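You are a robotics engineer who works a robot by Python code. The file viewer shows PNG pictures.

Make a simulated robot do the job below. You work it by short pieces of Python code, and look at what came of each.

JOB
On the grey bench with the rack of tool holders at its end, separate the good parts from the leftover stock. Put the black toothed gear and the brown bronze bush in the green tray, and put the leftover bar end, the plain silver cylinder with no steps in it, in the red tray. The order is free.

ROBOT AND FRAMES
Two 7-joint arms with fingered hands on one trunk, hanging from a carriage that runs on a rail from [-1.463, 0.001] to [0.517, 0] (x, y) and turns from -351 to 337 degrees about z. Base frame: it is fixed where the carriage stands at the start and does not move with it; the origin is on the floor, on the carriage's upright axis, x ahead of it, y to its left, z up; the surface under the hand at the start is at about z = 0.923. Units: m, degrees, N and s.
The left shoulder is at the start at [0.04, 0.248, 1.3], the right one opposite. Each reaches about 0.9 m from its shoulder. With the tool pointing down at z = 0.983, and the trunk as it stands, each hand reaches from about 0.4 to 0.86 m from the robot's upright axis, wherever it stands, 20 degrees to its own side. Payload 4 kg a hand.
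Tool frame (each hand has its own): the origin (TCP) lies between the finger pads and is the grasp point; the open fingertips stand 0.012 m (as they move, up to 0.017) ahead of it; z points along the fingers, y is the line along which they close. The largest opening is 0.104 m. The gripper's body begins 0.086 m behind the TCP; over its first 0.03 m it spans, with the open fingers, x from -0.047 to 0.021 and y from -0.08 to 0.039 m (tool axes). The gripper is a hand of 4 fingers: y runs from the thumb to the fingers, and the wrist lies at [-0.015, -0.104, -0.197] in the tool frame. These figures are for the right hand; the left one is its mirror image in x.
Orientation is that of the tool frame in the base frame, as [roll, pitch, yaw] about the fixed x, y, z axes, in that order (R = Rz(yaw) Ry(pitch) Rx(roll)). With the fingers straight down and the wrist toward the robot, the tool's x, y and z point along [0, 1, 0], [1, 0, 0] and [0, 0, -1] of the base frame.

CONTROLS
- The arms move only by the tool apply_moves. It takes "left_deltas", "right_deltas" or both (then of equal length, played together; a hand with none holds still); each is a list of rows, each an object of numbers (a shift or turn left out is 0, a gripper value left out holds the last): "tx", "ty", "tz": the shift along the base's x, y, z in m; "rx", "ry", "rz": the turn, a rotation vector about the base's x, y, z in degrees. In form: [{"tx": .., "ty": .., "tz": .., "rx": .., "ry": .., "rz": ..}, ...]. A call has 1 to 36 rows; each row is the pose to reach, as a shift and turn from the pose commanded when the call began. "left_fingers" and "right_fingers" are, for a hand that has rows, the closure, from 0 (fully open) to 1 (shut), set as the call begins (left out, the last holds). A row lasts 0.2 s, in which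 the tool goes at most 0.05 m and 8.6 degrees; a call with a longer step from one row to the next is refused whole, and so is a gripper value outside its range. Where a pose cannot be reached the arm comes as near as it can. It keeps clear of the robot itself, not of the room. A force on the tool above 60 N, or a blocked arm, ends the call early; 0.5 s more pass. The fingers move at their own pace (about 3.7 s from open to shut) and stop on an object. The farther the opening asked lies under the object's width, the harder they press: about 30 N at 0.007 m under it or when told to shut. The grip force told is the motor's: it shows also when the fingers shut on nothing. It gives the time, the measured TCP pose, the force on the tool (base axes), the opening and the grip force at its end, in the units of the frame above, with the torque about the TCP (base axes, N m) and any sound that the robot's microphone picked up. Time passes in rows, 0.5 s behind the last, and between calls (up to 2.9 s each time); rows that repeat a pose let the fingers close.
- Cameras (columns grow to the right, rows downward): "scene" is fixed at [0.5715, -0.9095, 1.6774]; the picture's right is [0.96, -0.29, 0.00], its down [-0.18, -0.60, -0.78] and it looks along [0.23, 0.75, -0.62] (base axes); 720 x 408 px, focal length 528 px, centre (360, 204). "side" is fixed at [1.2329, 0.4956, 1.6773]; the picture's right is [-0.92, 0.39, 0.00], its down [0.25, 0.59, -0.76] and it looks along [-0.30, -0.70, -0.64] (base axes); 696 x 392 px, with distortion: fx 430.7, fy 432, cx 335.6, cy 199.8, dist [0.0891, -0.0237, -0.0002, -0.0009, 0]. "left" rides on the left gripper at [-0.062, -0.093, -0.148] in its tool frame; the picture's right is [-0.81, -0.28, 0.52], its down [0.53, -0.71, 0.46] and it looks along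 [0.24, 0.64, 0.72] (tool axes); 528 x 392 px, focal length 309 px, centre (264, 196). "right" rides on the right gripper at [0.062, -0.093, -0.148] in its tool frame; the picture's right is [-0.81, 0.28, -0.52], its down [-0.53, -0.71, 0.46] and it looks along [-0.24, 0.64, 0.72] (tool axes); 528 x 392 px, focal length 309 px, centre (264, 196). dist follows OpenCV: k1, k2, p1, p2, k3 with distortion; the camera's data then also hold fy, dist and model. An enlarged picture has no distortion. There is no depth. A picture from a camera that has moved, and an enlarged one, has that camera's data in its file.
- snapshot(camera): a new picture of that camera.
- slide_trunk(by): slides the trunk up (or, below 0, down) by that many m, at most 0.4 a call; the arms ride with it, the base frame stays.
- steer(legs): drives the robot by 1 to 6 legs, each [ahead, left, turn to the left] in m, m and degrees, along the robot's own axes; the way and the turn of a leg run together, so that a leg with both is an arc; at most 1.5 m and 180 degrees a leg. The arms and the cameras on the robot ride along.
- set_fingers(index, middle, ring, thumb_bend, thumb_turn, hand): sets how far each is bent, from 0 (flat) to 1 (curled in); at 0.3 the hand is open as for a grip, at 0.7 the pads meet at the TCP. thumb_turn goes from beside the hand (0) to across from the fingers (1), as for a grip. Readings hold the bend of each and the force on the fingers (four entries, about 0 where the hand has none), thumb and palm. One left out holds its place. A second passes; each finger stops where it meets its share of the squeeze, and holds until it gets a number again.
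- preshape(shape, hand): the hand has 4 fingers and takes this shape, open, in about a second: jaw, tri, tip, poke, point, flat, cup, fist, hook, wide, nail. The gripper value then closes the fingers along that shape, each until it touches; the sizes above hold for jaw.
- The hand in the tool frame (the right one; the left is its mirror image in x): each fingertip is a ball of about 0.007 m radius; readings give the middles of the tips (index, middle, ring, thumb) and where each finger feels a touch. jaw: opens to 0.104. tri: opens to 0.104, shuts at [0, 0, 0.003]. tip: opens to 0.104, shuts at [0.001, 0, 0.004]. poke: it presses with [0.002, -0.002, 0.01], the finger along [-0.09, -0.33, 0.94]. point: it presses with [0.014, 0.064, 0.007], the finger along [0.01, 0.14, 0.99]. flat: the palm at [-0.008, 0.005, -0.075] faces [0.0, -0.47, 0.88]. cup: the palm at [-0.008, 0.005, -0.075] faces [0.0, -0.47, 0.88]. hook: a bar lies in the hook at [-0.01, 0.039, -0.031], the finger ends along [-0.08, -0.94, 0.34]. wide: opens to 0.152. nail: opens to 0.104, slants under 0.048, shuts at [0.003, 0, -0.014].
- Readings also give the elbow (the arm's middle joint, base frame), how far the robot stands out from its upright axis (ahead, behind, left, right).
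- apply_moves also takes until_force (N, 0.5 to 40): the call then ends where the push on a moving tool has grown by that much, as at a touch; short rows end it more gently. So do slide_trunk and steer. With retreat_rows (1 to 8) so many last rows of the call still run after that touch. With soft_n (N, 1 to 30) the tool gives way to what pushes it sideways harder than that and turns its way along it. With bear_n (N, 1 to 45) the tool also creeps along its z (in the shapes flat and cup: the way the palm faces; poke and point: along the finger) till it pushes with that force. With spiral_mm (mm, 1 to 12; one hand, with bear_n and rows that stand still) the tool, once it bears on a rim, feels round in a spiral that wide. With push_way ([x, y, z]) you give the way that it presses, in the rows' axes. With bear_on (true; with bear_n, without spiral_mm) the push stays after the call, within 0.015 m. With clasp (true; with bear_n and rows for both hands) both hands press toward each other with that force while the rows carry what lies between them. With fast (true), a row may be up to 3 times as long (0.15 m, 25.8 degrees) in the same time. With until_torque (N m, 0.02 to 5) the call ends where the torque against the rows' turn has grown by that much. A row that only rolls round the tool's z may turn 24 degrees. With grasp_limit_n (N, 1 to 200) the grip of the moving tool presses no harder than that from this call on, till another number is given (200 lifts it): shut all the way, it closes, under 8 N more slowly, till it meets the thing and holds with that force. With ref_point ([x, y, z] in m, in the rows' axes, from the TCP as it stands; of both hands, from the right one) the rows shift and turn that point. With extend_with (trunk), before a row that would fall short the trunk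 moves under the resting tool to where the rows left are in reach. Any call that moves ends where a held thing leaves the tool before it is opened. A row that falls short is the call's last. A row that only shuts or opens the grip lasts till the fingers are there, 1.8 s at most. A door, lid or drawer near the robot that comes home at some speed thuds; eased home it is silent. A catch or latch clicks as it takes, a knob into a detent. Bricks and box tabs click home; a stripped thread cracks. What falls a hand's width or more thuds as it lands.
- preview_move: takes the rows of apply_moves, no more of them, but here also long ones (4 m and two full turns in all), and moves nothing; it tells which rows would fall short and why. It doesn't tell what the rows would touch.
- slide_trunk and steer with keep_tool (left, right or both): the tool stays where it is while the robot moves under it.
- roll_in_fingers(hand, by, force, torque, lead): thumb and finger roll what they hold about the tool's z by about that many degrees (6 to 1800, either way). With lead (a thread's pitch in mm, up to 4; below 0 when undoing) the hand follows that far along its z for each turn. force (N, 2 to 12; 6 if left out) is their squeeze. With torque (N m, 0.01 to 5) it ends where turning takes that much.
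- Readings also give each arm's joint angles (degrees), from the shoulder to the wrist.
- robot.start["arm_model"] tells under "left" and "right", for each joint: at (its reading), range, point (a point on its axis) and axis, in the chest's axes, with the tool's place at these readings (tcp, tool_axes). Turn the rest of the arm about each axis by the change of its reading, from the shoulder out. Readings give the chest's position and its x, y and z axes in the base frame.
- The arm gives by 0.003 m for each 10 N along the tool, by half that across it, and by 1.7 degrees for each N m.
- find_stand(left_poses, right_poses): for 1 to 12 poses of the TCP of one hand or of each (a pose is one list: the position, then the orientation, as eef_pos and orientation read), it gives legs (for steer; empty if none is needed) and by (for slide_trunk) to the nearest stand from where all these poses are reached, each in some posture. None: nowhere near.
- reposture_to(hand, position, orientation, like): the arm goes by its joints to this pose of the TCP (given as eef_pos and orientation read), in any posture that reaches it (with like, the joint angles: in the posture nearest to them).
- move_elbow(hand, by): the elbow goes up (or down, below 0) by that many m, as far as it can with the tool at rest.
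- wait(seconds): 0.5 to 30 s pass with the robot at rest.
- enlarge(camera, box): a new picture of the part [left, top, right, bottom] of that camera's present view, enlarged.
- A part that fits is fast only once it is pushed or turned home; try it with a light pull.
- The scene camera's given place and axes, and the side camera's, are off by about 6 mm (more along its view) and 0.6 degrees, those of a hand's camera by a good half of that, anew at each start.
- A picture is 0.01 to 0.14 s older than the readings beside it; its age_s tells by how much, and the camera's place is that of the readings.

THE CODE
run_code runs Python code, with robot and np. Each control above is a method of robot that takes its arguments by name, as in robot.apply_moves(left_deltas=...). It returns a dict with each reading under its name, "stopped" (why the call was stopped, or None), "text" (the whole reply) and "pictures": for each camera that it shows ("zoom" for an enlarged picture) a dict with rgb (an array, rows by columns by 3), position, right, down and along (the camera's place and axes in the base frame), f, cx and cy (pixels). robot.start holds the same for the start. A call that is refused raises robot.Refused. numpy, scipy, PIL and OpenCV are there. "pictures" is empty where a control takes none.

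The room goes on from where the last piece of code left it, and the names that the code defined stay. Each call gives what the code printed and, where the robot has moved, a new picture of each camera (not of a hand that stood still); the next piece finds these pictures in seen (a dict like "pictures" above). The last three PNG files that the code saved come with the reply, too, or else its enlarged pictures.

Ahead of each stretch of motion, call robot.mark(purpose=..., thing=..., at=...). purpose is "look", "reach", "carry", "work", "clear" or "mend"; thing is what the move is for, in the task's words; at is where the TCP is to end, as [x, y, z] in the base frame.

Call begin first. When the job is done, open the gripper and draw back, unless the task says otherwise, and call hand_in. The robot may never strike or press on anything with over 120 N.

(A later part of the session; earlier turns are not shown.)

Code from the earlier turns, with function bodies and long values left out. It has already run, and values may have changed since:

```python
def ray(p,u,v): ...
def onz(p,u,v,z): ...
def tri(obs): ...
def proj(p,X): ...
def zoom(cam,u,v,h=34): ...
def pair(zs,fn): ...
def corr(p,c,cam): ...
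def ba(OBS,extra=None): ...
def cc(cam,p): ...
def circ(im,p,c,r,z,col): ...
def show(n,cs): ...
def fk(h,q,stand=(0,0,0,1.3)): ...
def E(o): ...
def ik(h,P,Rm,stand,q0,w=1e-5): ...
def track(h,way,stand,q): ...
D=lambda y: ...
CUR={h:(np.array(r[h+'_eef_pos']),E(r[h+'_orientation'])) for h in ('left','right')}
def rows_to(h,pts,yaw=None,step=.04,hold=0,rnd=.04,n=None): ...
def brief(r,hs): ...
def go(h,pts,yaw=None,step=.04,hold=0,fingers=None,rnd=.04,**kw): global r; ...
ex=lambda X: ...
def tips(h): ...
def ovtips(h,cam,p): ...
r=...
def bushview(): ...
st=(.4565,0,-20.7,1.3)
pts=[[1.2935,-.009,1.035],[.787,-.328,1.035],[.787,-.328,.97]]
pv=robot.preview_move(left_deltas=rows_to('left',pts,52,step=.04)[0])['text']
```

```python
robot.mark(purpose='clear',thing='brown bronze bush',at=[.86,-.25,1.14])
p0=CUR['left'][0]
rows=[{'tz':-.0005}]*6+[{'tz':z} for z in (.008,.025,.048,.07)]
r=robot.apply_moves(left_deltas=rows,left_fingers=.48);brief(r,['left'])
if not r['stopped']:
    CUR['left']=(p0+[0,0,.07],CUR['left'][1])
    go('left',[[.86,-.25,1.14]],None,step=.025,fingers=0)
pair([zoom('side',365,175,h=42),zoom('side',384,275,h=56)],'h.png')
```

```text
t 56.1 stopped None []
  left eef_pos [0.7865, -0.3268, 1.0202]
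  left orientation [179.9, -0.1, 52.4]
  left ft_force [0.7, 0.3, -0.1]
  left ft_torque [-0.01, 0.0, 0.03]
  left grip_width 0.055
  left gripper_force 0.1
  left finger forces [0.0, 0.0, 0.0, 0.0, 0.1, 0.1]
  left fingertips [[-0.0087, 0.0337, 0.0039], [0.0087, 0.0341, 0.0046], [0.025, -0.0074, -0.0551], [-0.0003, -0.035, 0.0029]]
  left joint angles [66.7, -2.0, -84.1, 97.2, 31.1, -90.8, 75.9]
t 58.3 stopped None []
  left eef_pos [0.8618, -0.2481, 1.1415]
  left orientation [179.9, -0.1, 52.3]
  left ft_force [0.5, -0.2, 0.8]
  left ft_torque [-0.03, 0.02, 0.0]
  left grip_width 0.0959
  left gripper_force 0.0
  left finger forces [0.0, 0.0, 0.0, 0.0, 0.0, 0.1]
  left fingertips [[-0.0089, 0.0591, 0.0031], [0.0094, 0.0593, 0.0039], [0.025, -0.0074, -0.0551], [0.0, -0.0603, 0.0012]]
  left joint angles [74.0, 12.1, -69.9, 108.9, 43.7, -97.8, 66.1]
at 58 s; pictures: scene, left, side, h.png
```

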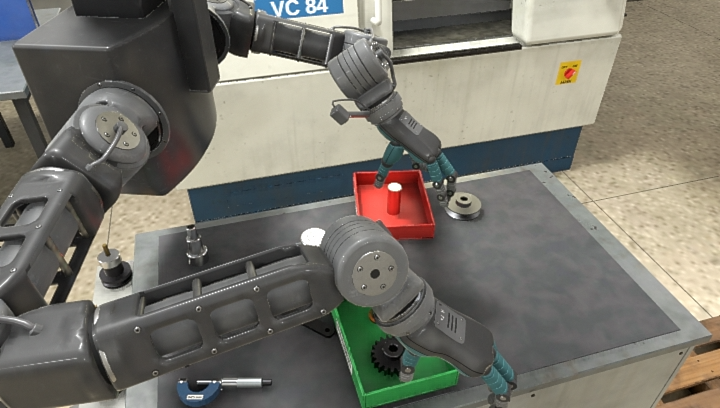

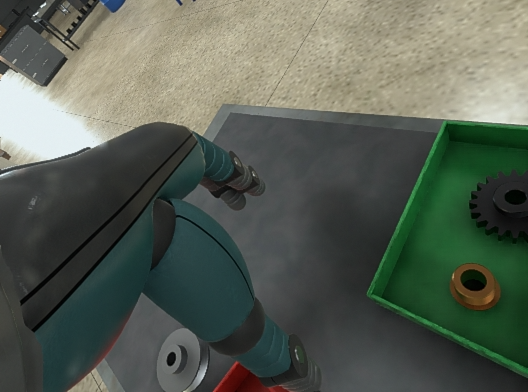

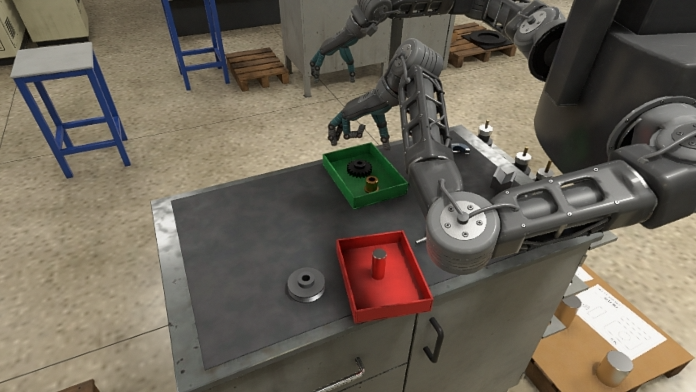

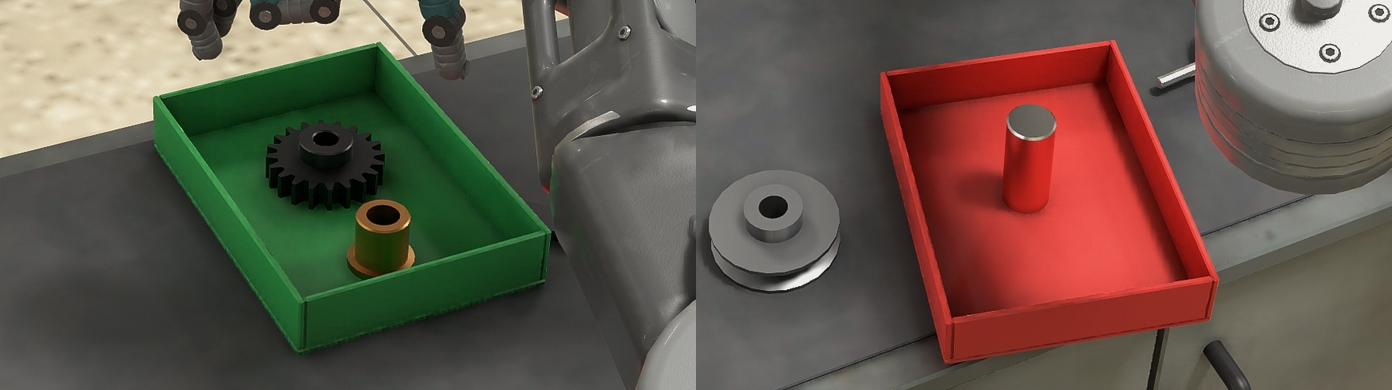

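Request:
hand_in()

```text
Handed in.
```

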